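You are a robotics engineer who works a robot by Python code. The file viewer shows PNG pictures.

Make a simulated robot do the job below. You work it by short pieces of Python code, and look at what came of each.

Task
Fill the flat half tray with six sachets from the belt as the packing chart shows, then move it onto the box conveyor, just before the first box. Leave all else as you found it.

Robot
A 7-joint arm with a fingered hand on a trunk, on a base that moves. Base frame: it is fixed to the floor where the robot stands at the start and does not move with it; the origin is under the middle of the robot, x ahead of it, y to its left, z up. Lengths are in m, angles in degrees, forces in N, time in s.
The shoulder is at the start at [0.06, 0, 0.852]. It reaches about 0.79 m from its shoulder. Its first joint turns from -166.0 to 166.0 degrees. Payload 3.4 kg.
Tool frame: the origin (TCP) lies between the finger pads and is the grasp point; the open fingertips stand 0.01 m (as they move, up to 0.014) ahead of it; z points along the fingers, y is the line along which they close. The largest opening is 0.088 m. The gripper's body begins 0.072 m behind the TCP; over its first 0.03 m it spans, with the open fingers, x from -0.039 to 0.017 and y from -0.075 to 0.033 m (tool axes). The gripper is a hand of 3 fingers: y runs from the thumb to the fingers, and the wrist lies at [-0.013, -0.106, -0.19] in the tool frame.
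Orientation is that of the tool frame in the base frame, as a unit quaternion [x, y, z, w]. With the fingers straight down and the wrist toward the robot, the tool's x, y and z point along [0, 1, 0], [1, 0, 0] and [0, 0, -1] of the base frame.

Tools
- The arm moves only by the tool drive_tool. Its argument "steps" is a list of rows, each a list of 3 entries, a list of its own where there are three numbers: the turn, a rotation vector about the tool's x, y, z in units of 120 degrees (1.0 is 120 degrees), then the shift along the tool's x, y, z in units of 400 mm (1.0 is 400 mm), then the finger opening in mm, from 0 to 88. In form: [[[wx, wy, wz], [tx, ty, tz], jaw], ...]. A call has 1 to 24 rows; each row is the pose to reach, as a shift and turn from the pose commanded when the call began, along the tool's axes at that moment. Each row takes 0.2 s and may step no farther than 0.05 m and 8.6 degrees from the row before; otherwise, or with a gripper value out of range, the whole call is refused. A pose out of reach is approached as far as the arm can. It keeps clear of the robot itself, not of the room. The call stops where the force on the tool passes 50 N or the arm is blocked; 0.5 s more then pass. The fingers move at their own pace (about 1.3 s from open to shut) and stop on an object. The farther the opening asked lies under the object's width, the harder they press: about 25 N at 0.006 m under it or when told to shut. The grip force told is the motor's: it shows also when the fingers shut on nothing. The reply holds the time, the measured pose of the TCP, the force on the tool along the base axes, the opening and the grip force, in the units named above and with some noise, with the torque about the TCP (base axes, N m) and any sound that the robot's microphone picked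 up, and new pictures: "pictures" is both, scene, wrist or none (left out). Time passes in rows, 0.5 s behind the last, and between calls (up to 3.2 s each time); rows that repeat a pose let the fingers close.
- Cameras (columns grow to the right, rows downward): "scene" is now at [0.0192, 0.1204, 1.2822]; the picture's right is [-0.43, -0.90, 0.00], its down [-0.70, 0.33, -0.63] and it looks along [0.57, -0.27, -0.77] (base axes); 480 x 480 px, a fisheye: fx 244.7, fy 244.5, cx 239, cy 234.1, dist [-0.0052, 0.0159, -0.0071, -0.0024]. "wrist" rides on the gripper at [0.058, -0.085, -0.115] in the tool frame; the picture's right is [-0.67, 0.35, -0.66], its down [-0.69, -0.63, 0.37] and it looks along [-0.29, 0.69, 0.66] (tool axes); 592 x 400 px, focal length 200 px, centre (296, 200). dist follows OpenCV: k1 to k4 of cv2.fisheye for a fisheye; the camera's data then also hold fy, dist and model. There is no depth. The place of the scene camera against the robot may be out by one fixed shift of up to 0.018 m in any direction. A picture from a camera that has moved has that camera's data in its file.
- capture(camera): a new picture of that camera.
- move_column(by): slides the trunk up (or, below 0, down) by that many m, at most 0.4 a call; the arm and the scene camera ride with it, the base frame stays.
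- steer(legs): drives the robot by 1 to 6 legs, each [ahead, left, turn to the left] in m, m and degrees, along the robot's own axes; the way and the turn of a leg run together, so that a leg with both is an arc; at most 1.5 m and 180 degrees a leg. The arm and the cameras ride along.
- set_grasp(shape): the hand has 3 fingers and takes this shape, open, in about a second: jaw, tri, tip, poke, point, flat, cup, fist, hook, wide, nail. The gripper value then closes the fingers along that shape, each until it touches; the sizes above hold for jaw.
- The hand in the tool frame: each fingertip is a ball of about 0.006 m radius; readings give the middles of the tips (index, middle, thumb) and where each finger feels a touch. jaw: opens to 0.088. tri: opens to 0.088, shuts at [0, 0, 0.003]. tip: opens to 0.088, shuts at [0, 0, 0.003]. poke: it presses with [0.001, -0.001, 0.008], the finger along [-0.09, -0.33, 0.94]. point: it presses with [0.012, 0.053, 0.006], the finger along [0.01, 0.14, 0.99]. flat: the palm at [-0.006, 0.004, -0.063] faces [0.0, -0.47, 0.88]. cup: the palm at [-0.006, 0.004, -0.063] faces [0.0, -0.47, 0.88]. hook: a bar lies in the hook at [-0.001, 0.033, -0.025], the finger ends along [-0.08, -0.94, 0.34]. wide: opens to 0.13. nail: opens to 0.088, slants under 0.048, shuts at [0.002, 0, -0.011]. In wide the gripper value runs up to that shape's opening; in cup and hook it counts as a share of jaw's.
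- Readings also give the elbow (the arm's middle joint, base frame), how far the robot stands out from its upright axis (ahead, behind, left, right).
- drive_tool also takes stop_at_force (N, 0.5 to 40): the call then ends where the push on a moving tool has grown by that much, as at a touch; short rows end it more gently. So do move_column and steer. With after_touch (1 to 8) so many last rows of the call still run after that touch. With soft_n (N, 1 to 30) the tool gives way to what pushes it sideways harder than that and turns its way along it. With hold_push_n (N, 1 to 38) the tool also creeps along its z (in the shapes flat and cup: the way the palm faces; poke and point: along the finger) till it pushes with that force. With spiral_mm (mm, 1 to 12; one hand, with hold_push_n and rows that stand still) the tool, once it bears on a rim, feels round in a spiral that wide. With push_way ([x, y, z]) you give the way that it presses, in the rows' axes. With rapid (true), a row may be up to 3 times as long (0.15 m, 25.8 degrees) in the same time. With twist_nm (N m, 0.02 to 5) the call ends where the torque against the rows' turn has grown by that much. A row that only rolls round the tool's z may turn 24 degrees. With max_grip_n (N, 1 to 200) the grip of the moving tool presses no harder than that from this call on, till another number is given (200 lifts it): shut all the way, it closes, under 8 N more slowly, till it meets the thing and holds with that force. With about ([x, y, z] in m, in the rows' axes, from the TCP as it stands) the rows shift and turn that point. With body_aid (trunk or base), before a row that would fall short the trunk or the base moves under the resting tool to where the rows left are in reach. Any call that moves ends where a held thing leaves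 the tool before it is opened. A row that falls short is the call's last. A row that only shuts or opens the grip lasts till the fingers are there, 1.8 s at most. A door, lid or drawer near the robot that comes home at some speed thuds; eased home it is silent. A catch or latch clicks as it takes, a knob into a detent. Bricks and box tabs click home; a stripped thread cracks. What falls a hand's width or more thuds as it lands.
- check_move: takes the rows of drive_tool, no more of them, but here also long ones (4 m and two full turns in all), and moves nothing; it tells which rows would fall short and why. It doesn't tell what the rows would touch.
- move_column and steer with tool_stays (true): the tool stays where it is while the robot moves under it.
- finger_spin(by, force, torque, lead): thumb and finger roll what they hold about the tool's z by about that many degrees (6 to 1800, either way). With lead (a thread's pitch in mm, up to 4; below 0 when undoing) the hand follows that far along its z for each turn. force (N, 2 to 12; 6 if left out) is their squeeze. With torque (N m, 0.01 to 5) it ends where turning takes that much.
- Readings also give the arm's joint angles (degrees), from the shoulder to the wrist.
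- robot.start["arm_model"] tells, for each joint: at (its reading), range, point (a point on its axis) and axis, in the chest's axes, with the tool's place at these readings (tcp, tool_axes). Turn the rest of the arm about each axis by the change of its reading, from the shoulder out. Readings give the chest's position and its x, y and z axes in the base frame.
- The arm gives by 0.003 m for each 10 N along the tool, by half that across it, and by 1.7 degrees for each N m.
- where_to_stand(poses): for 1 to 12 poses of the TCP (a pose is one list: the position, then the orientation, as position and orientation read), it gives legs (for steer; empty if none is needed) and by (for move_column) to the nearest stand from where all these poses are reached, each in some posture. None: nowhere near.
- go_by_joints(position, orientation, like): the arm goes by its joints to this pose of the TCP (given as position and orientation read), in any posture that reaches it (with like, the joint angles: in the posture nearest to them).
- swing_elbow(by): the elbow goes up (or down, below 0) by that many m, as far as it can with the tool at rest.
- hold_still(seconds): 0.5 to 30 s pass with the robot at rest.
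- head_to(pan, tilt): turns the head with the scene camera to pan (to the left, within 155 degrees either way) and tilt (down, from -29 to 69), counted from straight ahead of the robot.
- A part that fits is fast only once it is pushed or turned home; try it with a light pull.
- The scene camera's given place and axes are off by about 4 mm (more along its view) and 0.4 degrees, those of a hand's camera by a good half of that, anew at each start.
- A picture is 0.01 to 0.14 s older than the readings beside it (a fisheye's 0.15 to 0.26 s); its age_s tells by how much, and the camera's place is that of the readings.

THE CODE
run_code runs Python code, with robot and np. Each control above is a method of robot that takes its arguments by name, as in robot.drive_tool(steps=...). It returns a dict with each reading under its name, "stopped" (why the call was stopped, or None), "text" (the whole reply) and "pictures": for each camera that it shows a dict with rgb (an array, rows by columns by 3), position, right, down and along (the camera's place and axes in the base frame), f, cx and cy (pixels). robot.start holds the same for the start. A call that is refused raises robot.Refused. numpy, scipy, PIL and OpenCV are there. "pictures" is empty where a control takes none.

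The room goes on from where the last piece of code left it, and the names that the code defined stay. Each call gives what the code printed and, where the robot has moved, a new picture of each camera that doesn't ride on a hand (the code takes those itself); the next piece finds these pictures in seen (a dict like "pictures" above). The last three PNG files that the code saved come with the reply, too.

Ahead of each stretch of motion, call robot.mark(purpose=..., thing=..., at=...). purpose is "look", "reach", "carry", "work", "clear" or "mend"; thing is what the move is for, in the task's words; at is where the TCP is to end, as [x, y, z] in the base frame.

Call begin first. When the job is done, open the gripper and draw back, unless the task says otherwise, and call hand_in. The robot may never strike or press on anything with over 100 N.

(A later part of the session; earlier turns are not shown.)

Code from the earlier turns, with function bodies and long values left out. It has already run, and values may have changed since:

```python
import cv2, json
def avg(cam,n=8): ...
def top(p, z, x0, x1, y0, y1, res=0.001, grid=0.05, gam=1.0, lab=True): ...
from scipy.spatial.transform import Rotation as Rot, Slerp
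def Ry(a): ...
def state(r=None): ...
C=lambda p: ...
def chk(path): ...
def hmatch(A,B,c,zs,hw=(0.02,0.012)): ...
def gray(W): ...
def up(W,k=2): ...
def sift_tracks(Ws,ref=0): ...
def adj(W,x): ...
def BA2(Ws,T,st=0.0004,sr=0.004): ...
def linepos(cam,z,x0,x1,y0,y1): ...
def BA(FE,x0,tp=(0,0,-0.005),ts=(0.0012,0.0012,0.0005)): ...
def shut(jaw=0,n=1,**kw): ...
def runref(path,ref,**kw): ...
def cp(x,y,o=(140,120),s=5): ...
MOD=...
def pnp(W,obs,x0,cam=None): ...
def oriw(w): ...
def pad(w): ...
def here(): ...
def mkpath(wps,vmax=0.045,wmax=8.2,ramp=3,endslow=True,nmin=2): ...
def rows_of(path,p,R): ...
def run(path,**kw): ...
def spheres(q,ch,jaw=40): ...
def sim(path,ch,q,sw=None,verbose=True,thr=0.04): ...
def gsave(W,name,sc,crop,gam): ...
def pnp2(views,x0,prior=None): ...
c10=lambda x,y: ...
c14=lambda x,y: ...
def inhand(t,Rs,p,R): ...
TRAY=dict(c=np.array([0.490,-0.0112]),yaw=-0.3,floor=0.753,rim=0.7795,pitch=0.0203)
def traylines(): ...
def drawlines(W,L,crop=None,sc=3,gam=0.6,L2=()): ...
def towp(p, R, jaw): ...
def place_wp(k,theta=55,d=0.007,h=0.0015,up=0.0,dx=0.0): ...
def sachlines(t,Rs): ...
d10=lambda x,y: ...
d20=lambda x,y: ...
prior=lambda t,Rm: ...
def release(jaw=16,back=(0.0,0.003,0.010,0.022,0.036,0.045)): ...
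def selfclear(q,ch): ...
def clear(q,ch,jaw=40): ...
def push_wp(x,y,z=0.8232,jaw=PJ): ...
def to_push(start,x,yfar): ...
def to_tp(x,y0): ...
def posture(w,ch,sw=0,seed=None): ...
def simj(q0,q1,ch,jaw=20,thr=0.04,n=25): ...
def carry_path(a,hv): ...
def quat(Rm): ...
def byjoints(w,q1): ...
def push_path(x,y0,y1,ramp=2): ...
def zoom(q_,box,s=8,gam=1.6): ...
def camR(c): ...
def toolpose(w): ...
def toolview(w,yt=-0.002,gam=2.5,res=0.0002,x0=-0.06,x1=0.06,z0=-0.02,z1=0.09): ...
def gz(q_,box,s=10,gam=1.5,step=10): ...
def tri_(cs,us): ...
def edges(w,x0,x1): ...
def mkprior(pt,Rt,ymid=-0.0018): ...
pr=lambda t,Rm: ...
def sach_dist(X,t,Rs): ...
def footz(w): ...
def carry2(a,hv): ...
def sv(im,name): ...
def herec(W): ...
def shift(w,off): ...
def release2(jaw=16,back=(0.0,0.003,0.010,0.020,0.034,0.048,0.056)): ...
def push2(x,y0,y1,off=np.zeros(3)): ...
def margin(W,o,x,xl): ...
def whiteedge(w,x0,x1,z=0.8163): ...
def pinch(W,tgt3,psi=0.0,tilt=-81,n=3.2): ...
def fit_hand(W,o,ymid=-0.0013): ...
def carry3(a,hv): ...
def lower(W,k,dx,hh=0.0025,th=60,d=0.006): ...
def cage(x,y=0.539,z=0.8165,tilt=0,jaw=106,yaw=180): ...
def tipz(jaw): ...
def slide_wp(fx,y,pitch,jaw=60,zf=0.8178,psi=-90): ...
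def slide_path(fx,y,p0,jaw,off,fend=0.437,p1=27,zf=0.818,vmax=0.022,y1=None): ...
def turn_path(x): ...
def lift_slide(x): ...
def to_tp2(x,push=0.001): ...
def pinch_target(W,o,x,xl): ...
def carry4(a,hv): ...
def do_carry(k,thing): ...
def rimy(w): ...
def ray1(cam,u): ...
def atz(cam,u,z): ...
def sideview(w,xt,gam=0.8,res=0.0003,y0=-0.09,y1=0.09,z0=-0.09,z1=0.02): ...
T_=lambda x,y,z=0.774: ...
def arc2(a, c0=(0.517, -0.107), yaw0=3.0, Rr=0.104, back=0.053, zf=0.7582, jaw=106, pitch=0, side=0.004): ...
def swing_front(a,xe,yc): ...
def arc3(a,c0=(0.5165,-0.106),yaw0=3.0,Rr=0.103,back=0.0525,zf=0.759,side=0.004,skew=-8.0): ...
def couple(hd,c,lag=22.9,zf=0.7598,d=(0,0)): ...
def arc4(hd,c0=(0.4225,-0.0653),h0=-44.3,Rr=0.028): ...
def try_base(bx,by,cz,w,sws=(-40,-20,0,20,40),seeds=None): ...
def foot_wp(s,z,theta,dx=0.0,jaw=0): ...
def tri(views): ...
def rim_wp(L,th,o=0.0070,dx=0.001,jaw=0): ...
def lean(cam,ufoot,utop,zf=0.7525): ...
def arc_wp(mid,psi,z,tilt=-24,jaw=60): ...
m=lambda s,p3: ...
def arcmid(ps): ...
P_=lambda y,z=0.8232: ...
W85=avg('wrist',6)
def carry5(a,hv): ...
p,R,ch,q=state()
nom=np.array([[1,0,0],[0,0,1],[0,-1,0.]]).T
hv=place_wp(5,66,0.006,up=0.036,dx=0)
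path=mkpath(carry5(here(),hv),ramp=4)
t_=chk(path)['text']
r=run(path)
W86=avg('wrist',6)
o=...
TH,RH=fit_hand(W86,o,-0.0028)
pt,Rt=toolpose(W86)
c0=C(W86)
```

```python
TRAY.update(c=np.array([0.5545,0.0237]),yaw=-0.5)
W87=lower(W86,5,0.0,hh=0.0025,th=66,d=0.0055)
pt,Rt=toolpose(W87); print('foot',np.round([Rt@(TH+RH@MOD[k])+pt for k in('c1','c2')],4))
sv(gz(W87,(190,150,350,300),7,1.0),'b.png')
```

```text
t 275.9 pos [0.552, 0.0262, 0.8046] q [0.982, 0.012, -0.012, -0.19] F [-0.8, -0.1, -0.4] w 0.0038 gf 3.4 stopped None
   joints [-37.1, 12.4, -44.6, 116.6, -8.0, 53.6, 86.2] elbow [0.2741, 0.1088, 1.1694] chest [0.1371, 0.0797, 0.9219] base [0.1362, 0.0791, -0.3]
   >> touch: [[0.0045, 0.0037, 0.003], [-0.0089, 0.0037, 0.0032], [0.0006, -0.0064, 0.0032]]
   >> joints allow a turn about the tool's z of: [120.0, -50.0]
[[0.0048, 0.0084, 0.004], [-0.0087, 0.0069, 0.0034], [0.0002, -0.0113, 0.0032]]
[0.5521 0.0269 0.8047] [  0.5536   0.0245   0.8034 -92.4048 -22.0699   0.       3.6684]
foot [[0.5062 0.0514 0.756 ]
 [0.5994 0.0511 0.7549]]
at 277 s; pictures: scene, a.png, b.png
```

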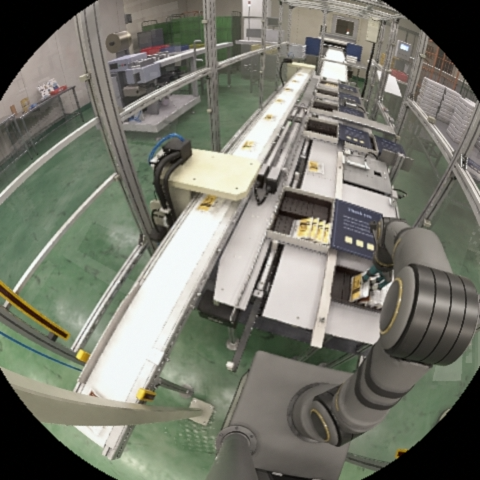

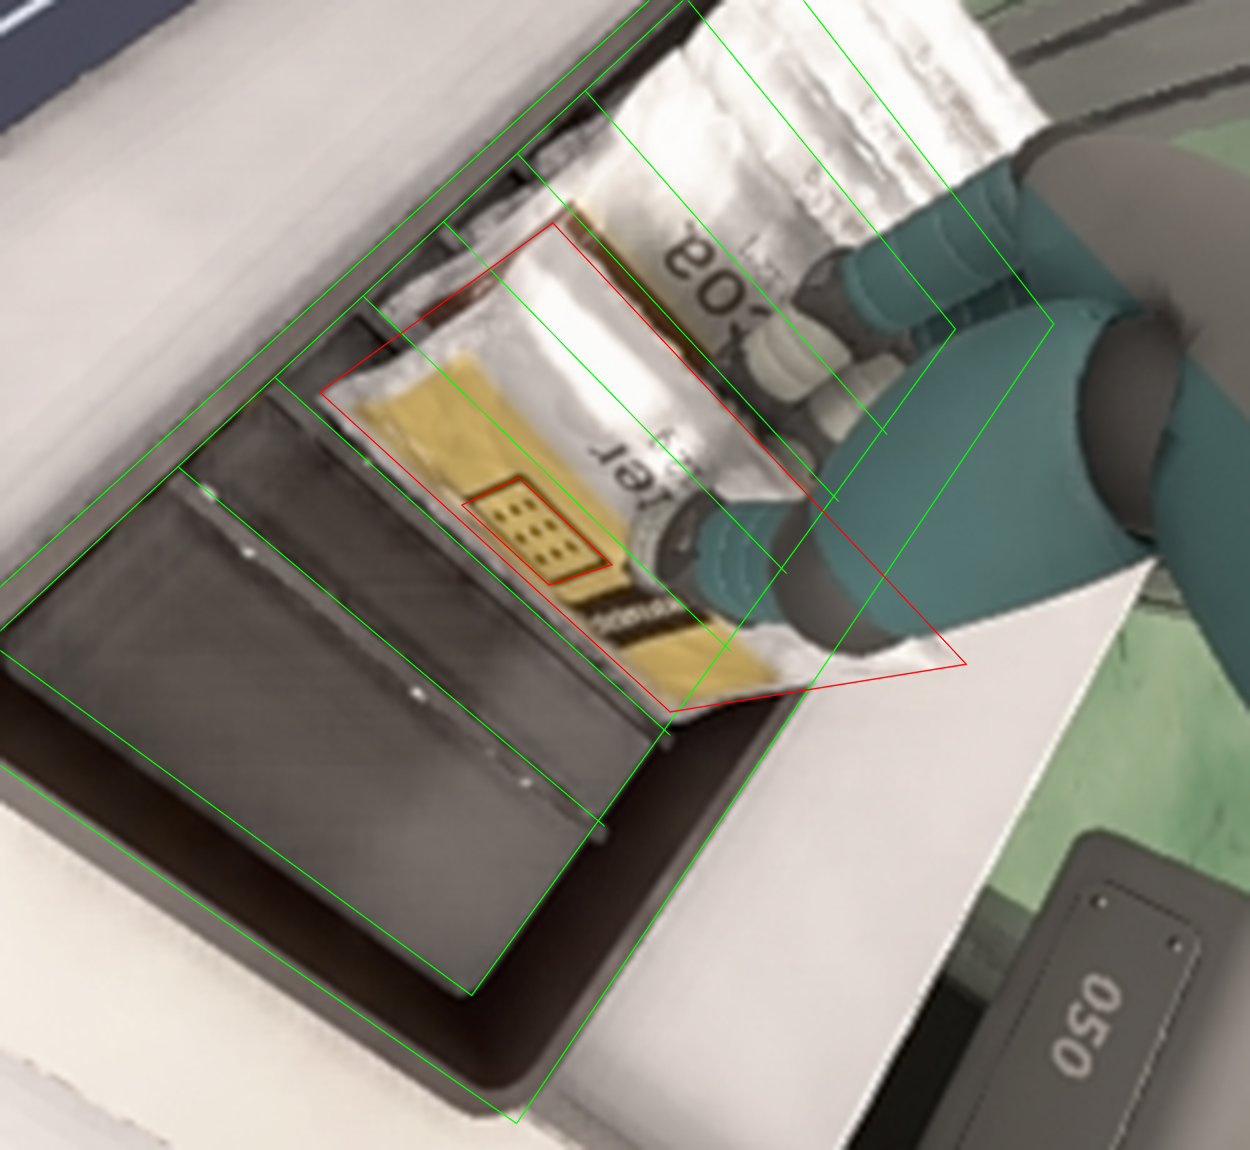

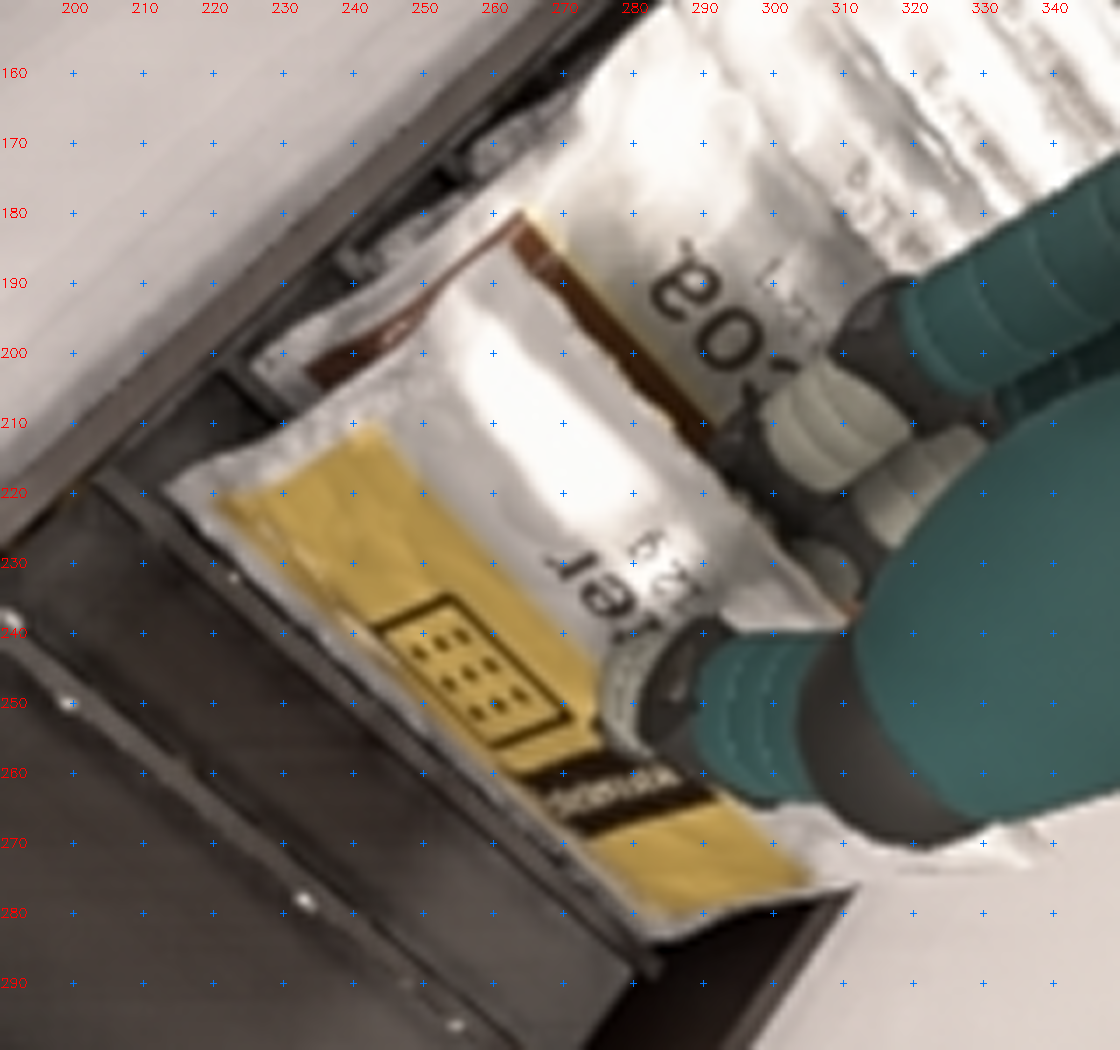

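```python
def release3(pre=(0.0,-0.0015,-0.002),jaw=14,jend=60):
    p,R,ch,q=state(); h=towp(p,R,0); p1=p+np.array(pre)
    seq=[(0,0,0),(jaw,0,0),(jaw,-0.002,0.001),(jaw,-0.005,0.0032),(jaw,-0.009,0.006),(jaw,-0.013,0.009),(jaw,-0.017,0.013),(jaw,-0.021,0.019),(jaw,-0.024,0.029),(jaw+0.3*(jend-jaw),-0.024,0.045),(jaw+0.7*(jend-jaw),-0.019,0.064),(jend,-0.012,0.078),(jend,-0.006,0.085)]
    path=[[*(p1+[0,dy,dz]),h[3],h[4],j,h[6]] for j,dy,dz in seq]
    robot.mark(purpose='clear',thing='sachet in the tray',at=[float(a) for a in path[-1][:3]])
    return run(path)
r=release3(jend=60)
W88=avg('wrist',6); c0=C(W88); sv(gz(W88,(140,110,360,340),5,1.0),'a.png'); sv(top(c0,0.755,0.48,0.63,-0.12,0.12,0.0002,0.01,gam=0.6),'b.png')
```

```text
t 280.8 pos [0.5525, 0.0162, 0.8878] q [0.982, 0.012, -0.012, -0.189] F [0.1, 0.5, -0.2] w 0.0576 gf 0.1 stopped None
   joints [-37.7, 3.4, -44.8, 108.2, -13.7, 68.6, 86.1] elbow [0.2456, 0.0877, 1.1826] chest [0.1371, 0.0797, 0.9219] base [0.1362, 0.0791, -0.3]
   >> joints allow a turn about the tool's z of: [80.0, -230.0]
at 282 s; pictures: scene, a.png, b.png
```

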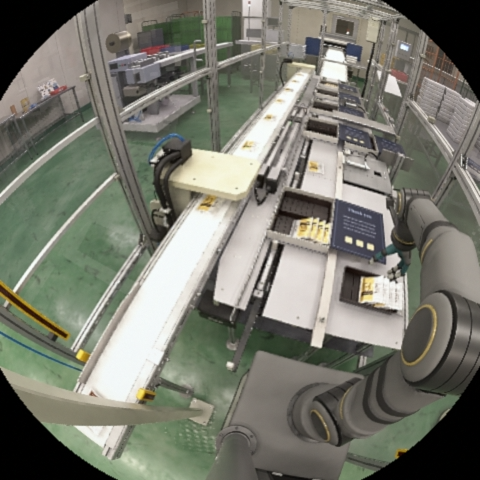

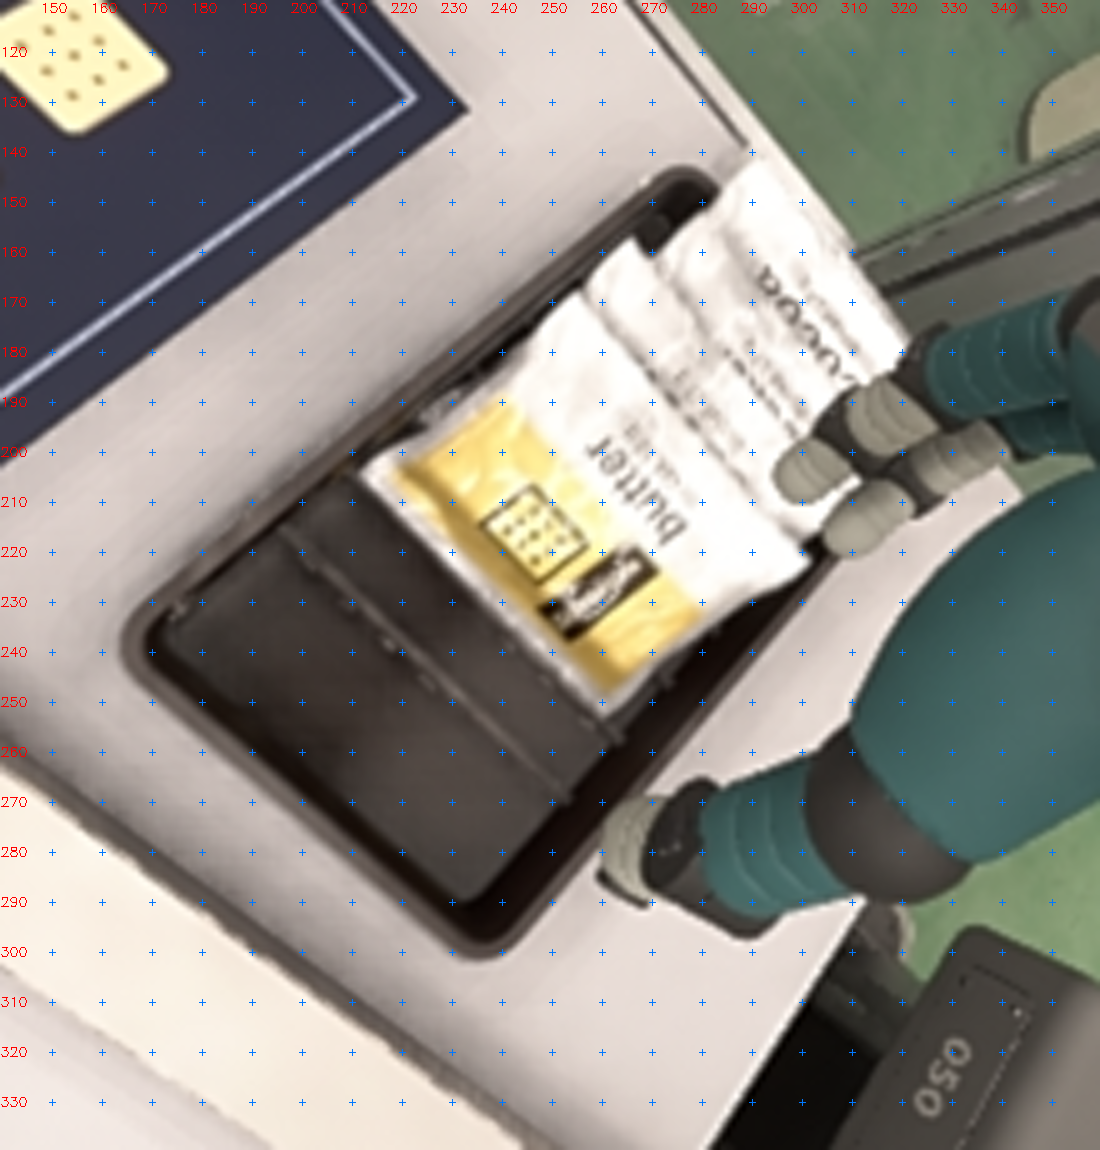

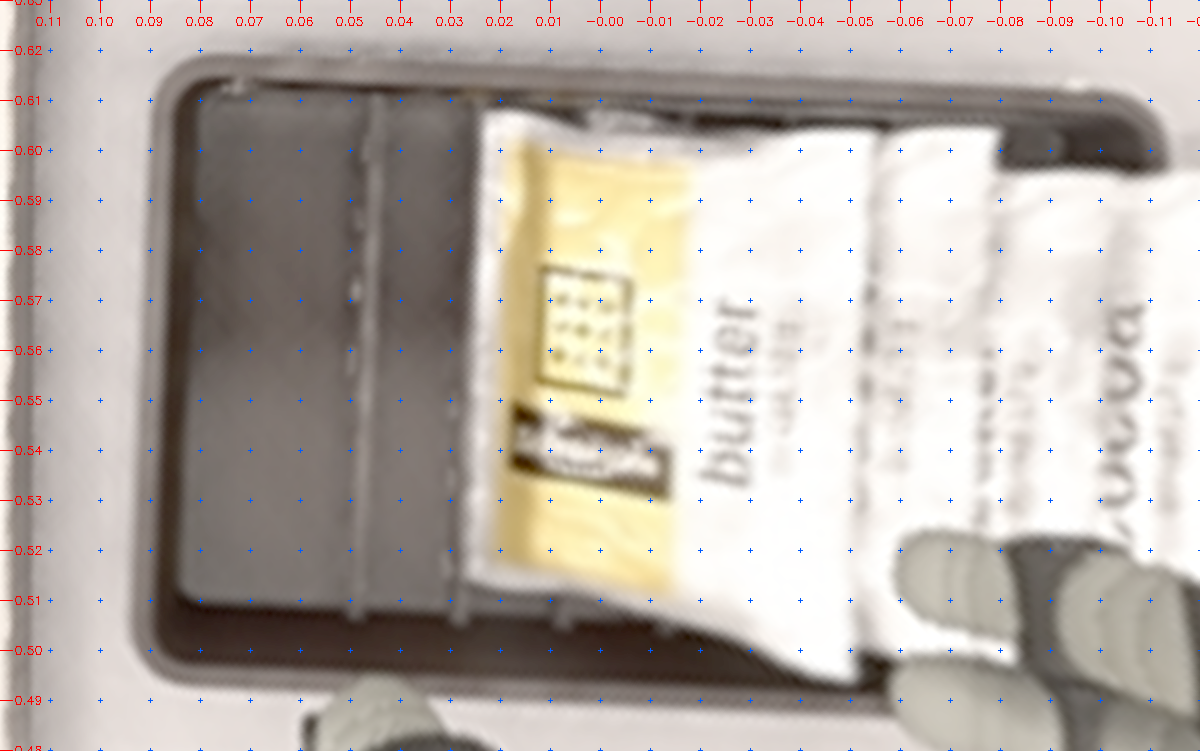

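```python
S=avg('scene',8); sv(gz(S,(330,255,420,335),12,0.9),'a.png'); sv(gz(W88,(240,125,360,235),9,1.6),'b.png'); print(r['text'])
```

```text
time_s: 280.8
position: [0.5525, 0.0162, 0.8878]
orientation: [0.982, 0.012, -0.012, -0.189]
ft_force: [0.1, 0.5, -0.2]
ft_torque: [0.0, 0.0, -0.03]
gripper_width: 0.0576
grasp_force: 0.1
shape: wide
fingertips: [[0.0055, 0.0359, 0.0024], [-0.0088, 0.0361, 0.0025], [-0.0001, -0.0361, 0.0017]]
joint angles: [-37.7, 3.4, -44.8, 108.2, -13.7, 68.6, 86.1]
elbow: [0.2456, 0.0877, 1.1826]
joints allow a turn about the tool's z of: [80.0, -230.0]
trunk travel left (down, up): [-0.395, 0.195]
robot x, y, heading: [0.1362, 0.0791, -0.3]
stands out: [0.494, 0.277, 0.275, 0.274]
chest position: [0.1371, 0.0797, 0.9219]
chest axes: [[1.0, -0.0031, 0.0004], [0.0031, 1.0, -0.0005], [-0.0004, 0.0005, 1.0]]
head pan, tilt: [20.0, 49.9]
at 286 s; pictures: a.png, b.png
```

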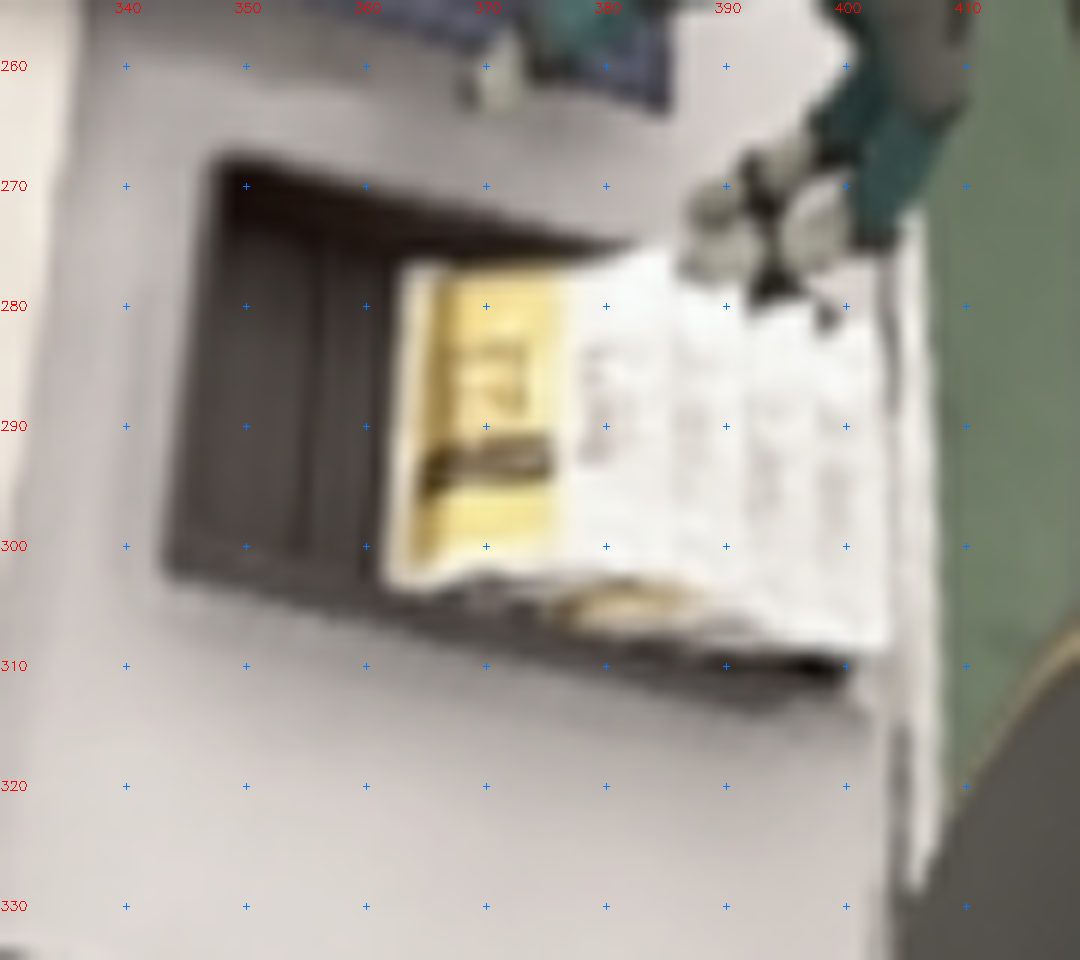

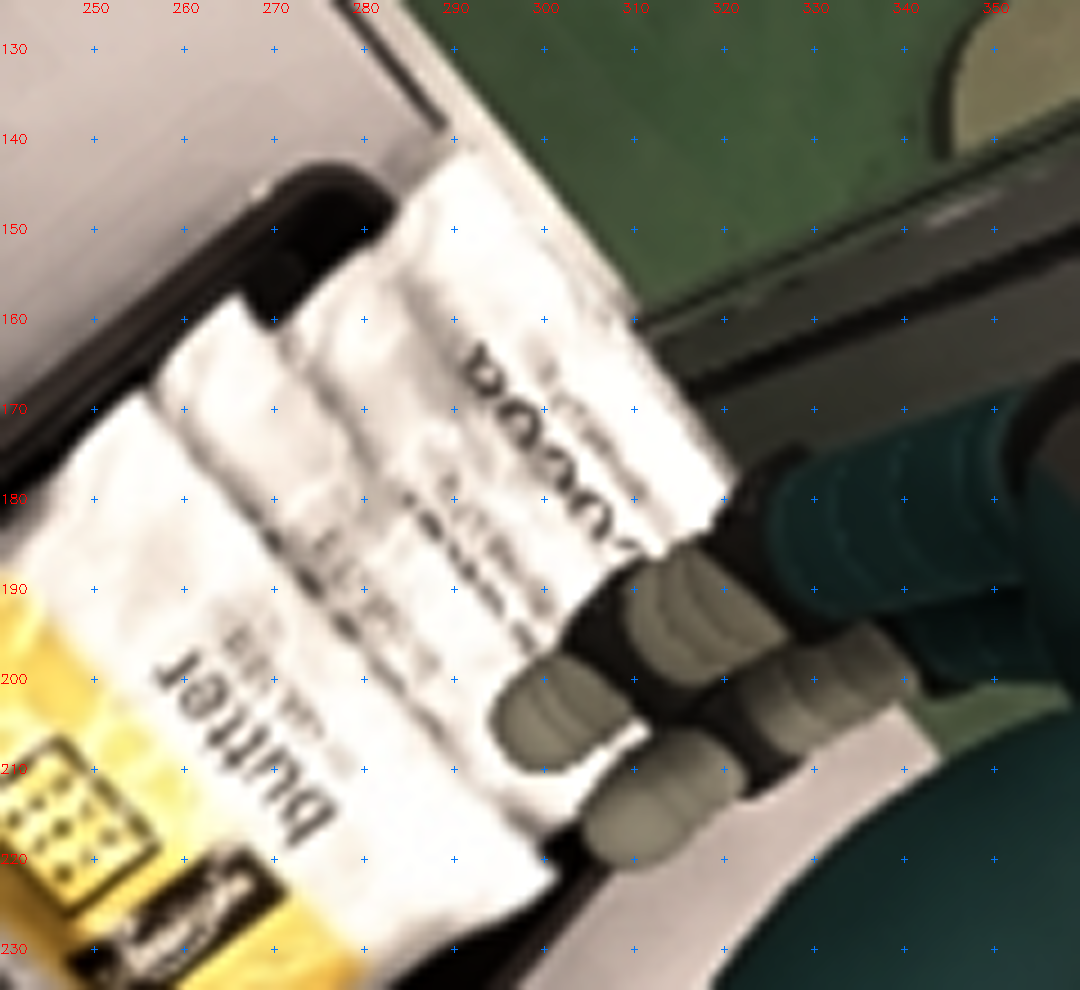

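```python
W89=avg('wrist',1); c0=C(W89)
sv(np.vstack([top(C(W88),0.778,0.48,0.63,-0.16,0.12,0.00025,0.01,gam=0.8),top(c0,0.778,0.48,0.63,-0.16,0.12,0.00025,0.01,gam=0.8)]),'a.png'); sv(gz(W89,(140,110,360,340),5,1.0),'b.png')
```

```text
at 289 s; pictures: a.png, b.png
```

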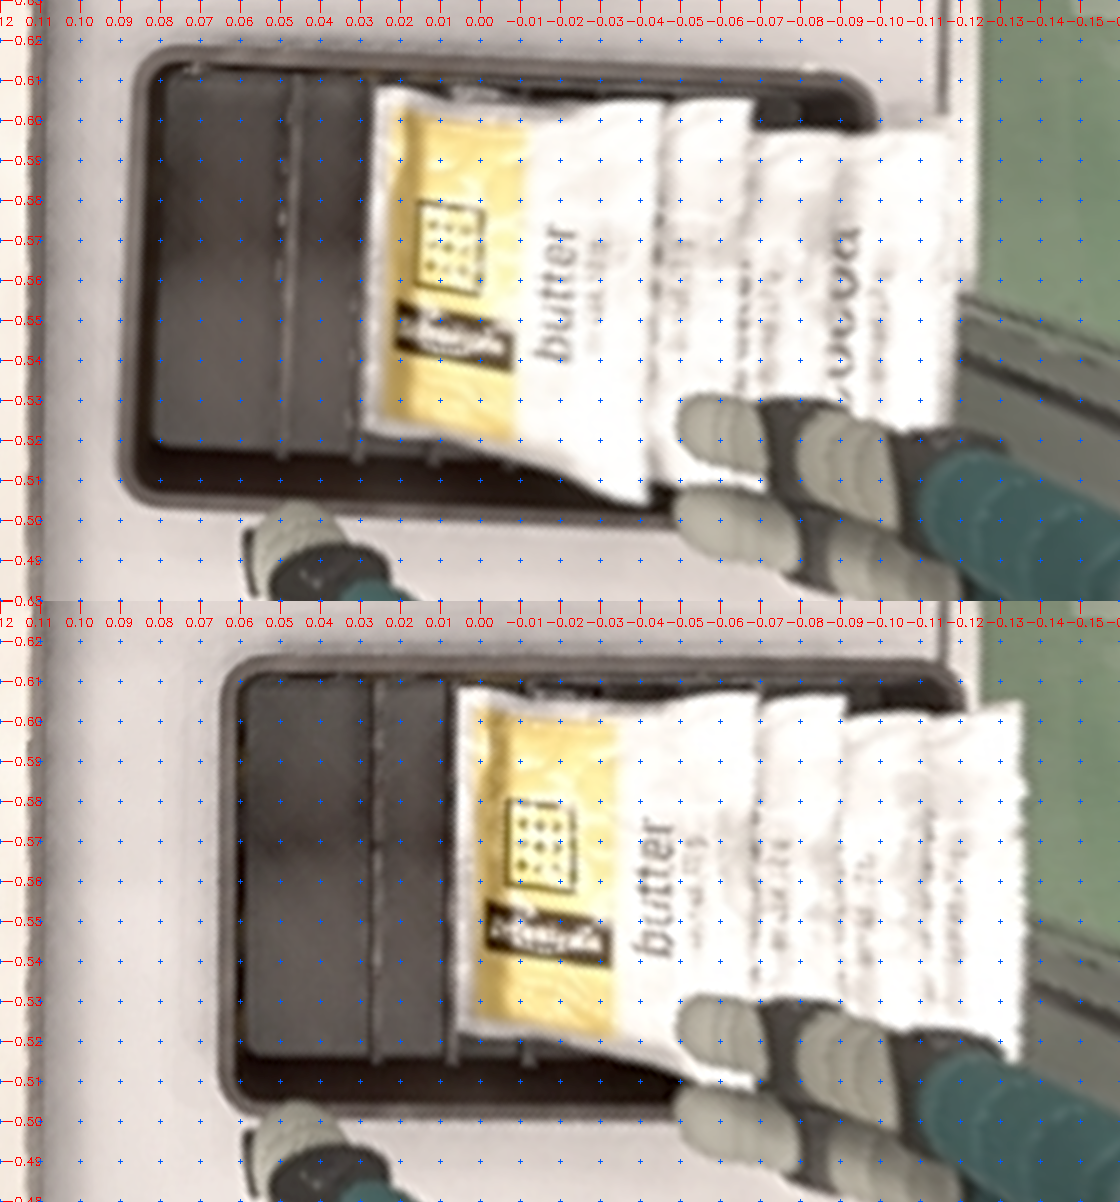

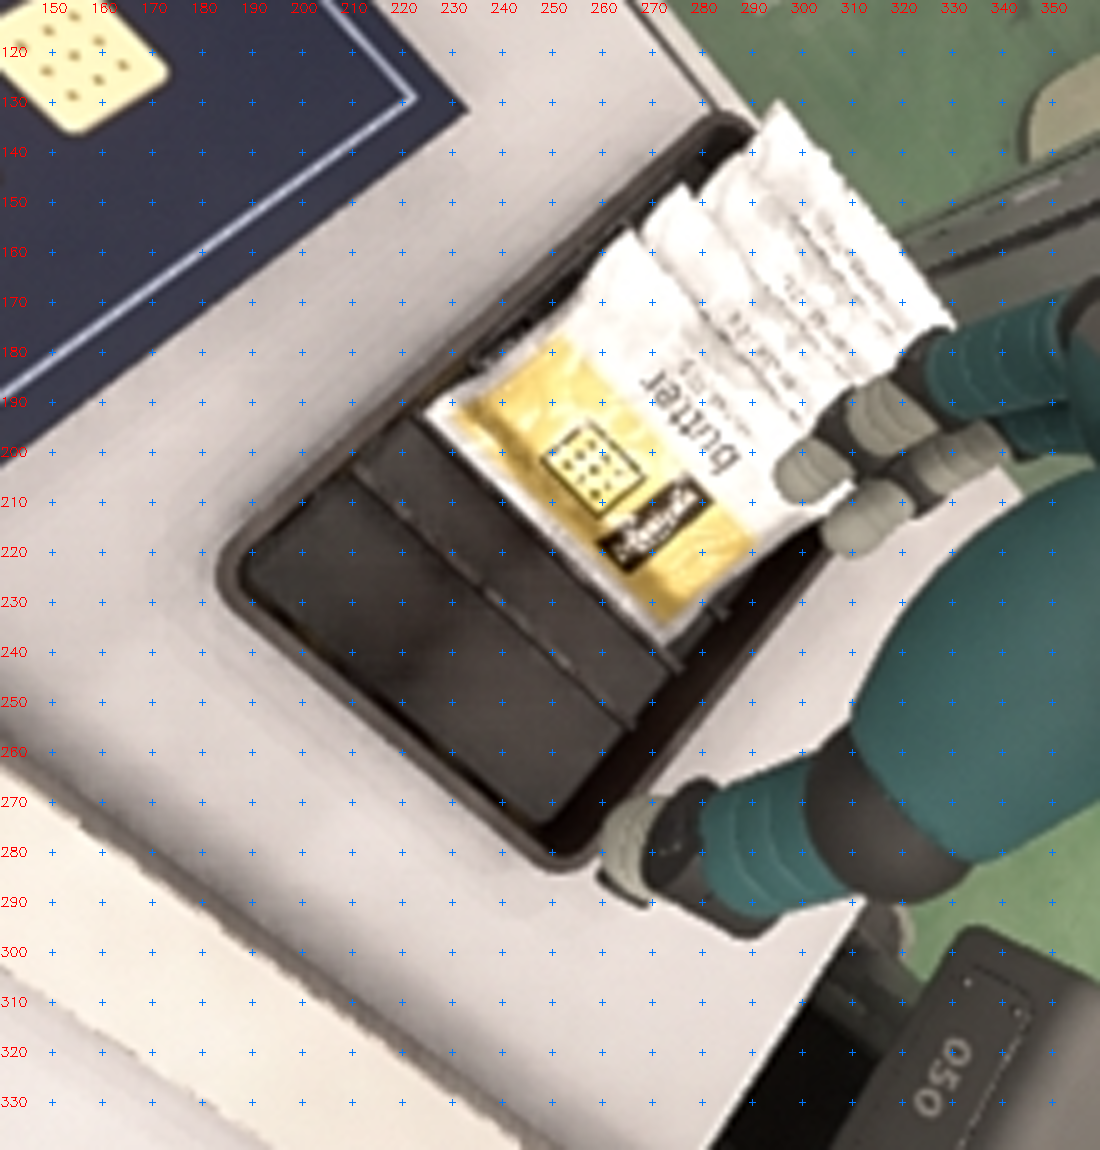

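```python
W90=avg('wrist',1); c0=C(W90)
prof=top(c0,0.778,0.55,0.58,-0.02,0.10,0.0005,0).astype(float).mean(2).mean(0)
i=np.where(prof<0.55*prof[:20].mean())[0][0]; yw=0.10-i*0.0005-0.003; print('wall',yw)
yw=float(np.clip(yw,0.02,0.065))
p,R,ch,q=state(); h=np.array(here(),float); fm=R@np.array([-0.002,0.036,0.003])
Wp=lambda y,z: np.r_[np.array([0.558,y,z])-fm,h[3:]]
a=mkpath([h,Wp(yw-0.028,0.815),Wp(yw-0.026,0.779),Wp(yw-0.018,0.7685)],vmax=0.028,ramp=2,endslow=False)
b=mkpath([Wp(yw-0.018,0.7685),Wp(0.096,0.7685)],vmax=0.010,ramp=2)
path=np.vstack([a,b]); print(len(path))
robot.mark(purpose='mend',thing='tray creeping to the table edge',at=[float(v) for v in path[-1][:3]])
r=run(path)
W91=avg('wrist',1); S=avg('scene',1)
sv(np.vstack([top(c0,0.778,0.48,0.63,-0.16,0.12,0.00025,0.01,gam=0.8),top(C(W91),0.778,0.48,0.63,-0.16,0.12,0.00025,0.01,gam=0.8)]),'a.png')
sv(cv2.resize(W91['rgb'],None,fx=2,fy=2,interpolation=cv2.INTER_CUBIC),'b.png'); sv(gz(S,(330,255,420,335),12,0.9),'c.png')
```

```text
wall 0.055
12
t 295.5 pos [0.5603, 0.1296, 0.7855] q [0.982, 0.012, -0.012, -0.189] F [0.1, 0.1, 0.6] w 0.0576 gf 0.0 stopped None
   joints [-44.6, 17.2, -35.6, 113.8, -5.9, 55.4, 101.6] elbow [0.2856, 0.1377, 1.1639] chest [0.1372, 0.0799, 0.9219] base [0.1362, 0.0791, -0.3]
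   >> joints allow a turn about the tool's z of: [120.0, -50.0]
at 296 s; pictures: scene, a.png, b.png, c.png
```

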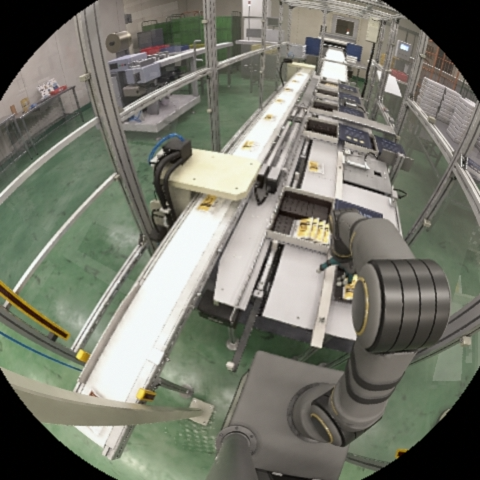

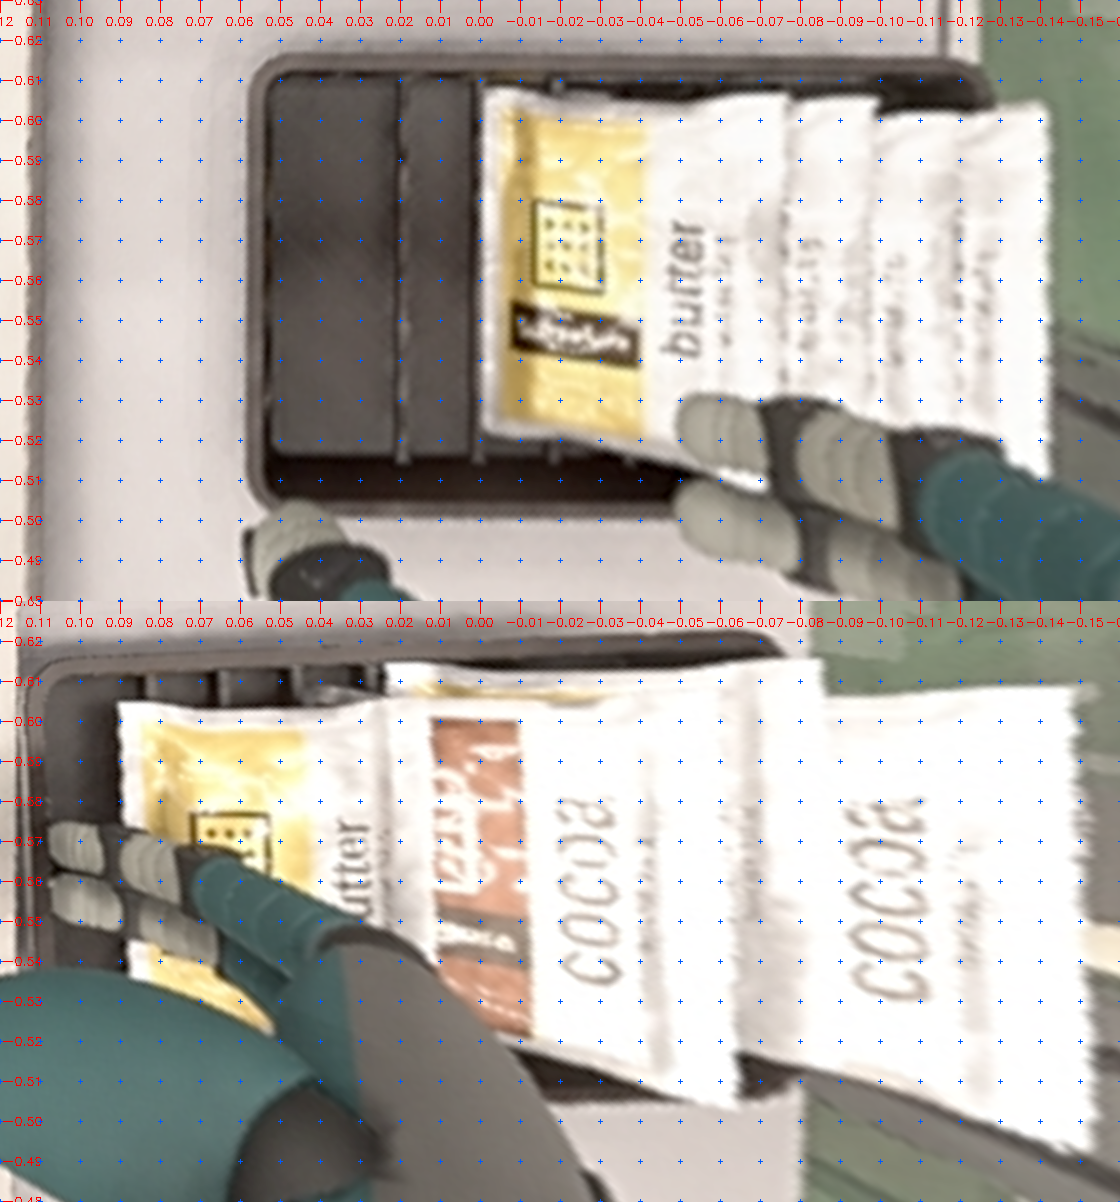

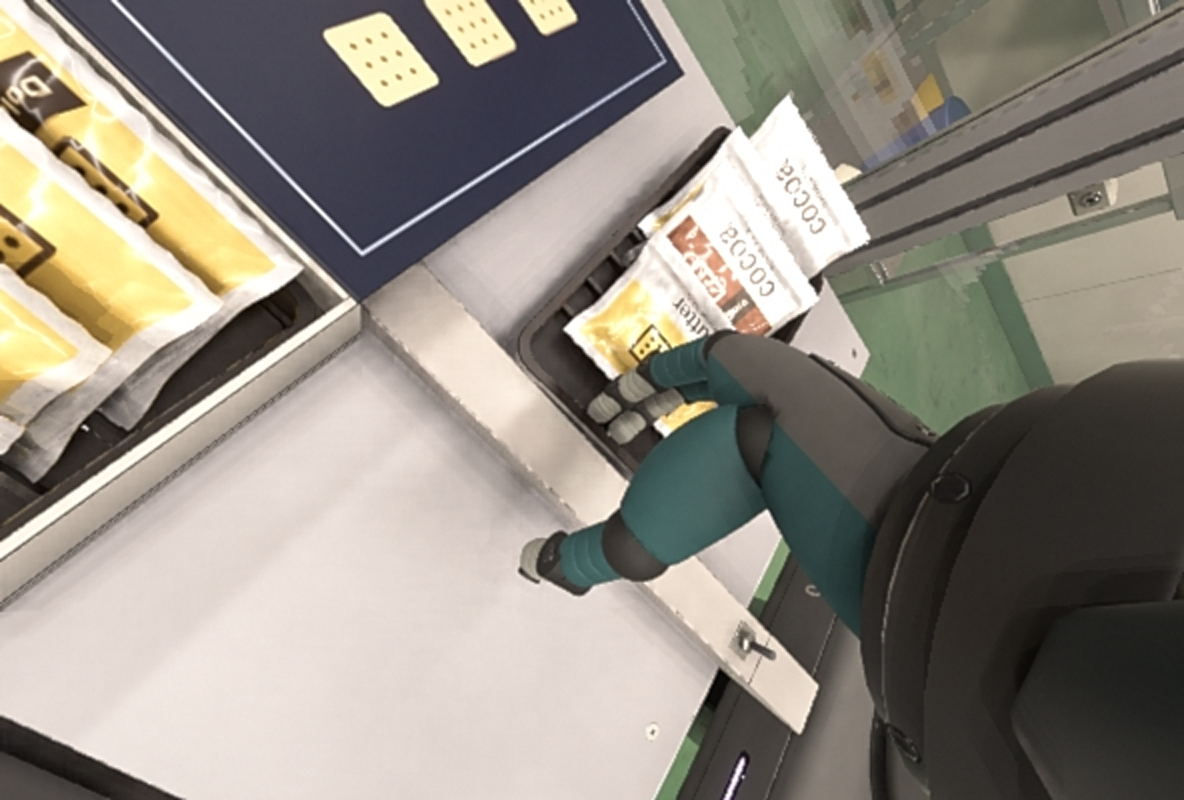

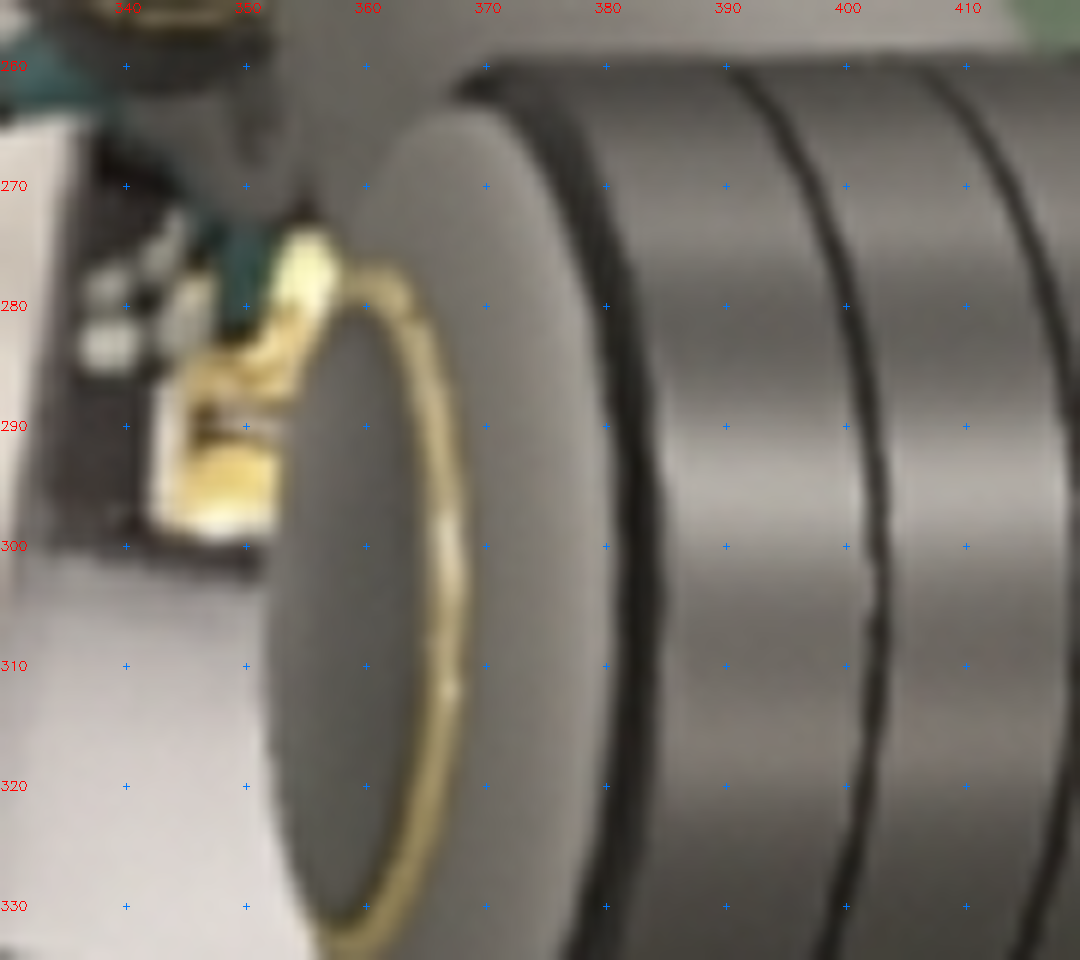

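```python
W92=avg('wrist',1)
sv(np.vstack([top(C(W91),0.778,0.46,0.65,-0.20,0.12,0.0003,0.01,gam=1.0),top(C(W92),0.778,0.46,0.65,-0.20,0.12,0.0003,0.01,gam=1.0)]),'a.png')
sv(gz(W92,(250,20,460,240),5,1.2),'b.png'); print(C(W92)['position'],r['text'])
```

```text
[0.6229 0.1701 0.9256] time_s: 295.5
position: [0.5603, 0.1296, 0.7855]
orientation: [0.982, 0.012, -0.012, -0.189]
ft_force: [0.1, 0.1, 0.6]
ft_torque: [0.01, 0.01, 0.02]
gripper_width: 0.0576
grasp_force: 0.0
shape: wide
fingertips: [[0.0055, 0.0359, 0.0024], [-0.0088, 0.0361, 0.0025], [-0.0001, -0.0361, 0.0017]]
joint angles: [-44.6, 17.2, -35.6, 113.8, -5.9, 55.4, 101.6]
elbow: [0.2856, 0.1377, 1.1639]
joints allow a turn about the tool's z of: [120.0, -50.0]
trunk travel left (down, up): [-0.395, 0.195]
robot x, y, heading: [0.1362, 0.0791, -0.3]
stands out: [0.502, 0.277, 0.275, 0.274]
chest position: [0.1372, 0.0799, 0.9219]
chest axes: [[1.0, -0.003, 0.0003], [0.003, 1.0, -0.0007], [-0.0003, 0.0007, 1.0]]
head pan, tilt: [20.0, 49.9]
at 299 s; pictures: a.png, b.png
```

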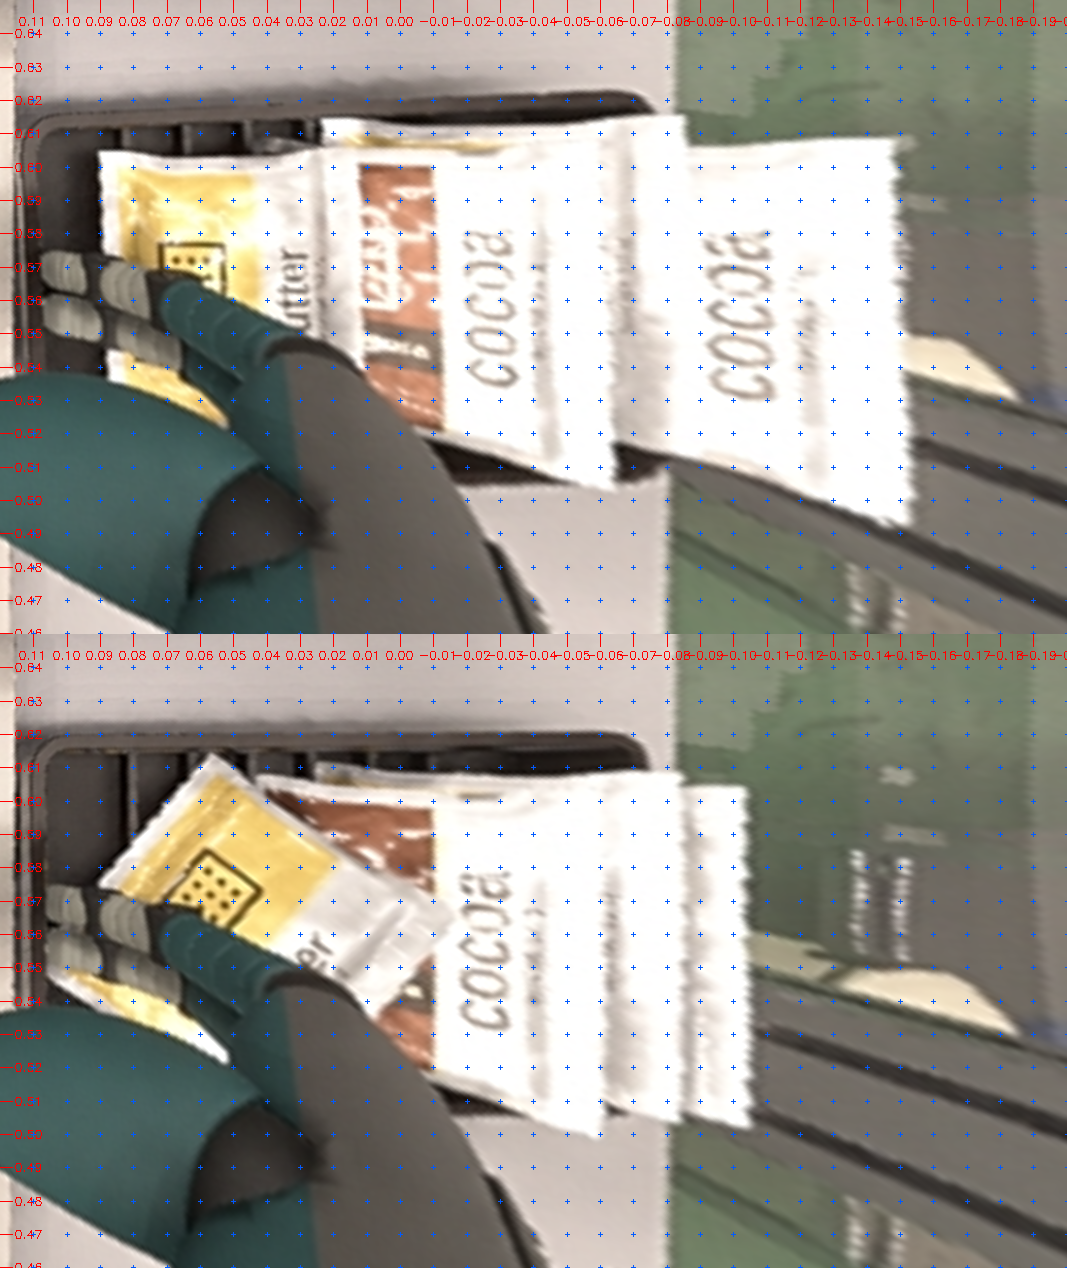

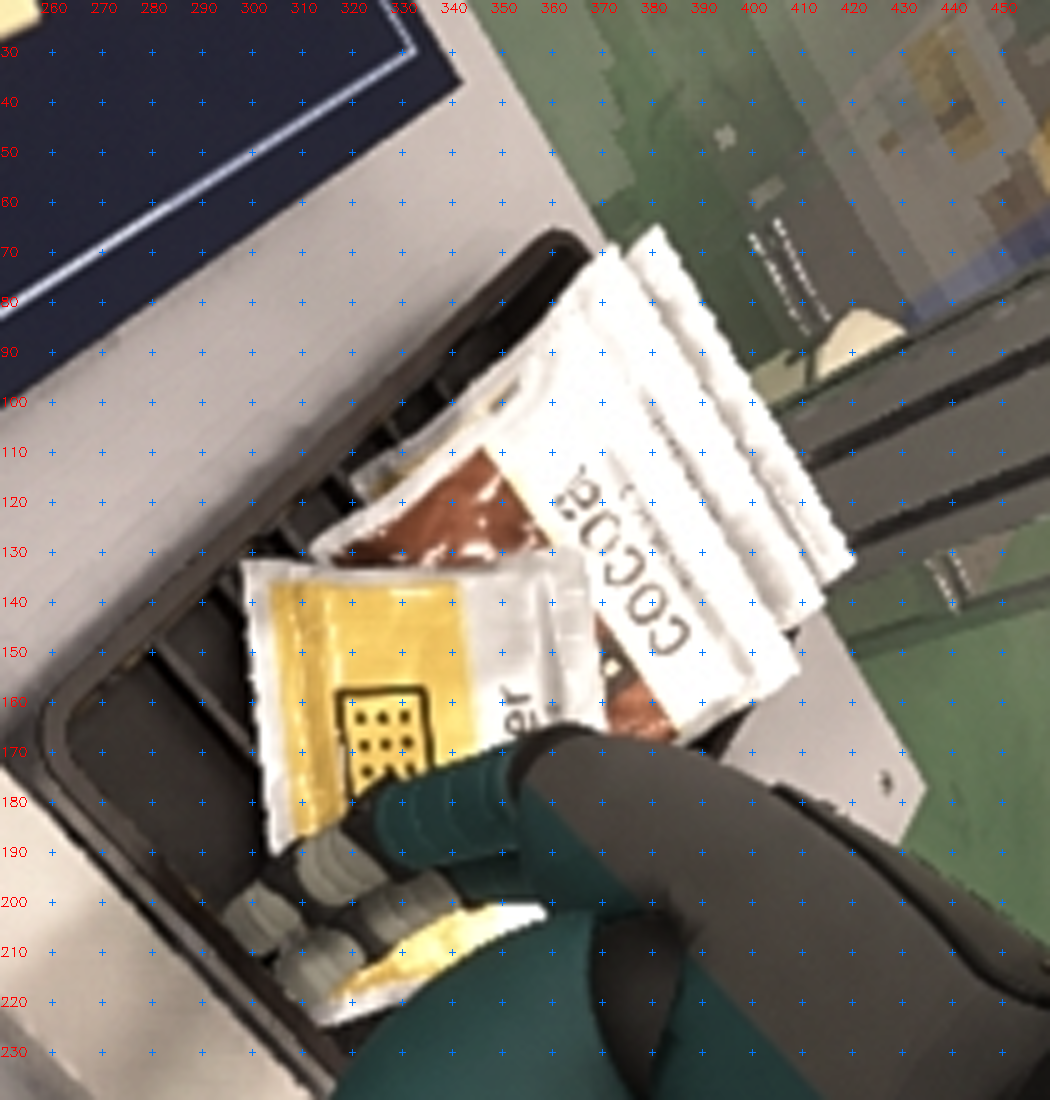

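```python
rr=robot.capture(camera='wrist'); W93=rr['pictures']['wrist']; print(rr.get('time_s'),rr['text'][:300])
sv(np.vstack([top(C(W92),0.778,0.46,0.65,-0.20,0.12,0.0003,0.01,gam=1.0),top(C(W93),0.778,0.46,0.65,-0.20,0.12,0.0003,0.01,gam=1.0)]),'a.png')
sv(cv2.resize(W93['rgb'],None,fx=2,fy=2,interpolation=cv2.INTER_CUBIC),'b.png')
```

```text
None taken
at 303 s; pictures: a.png, b.png
```

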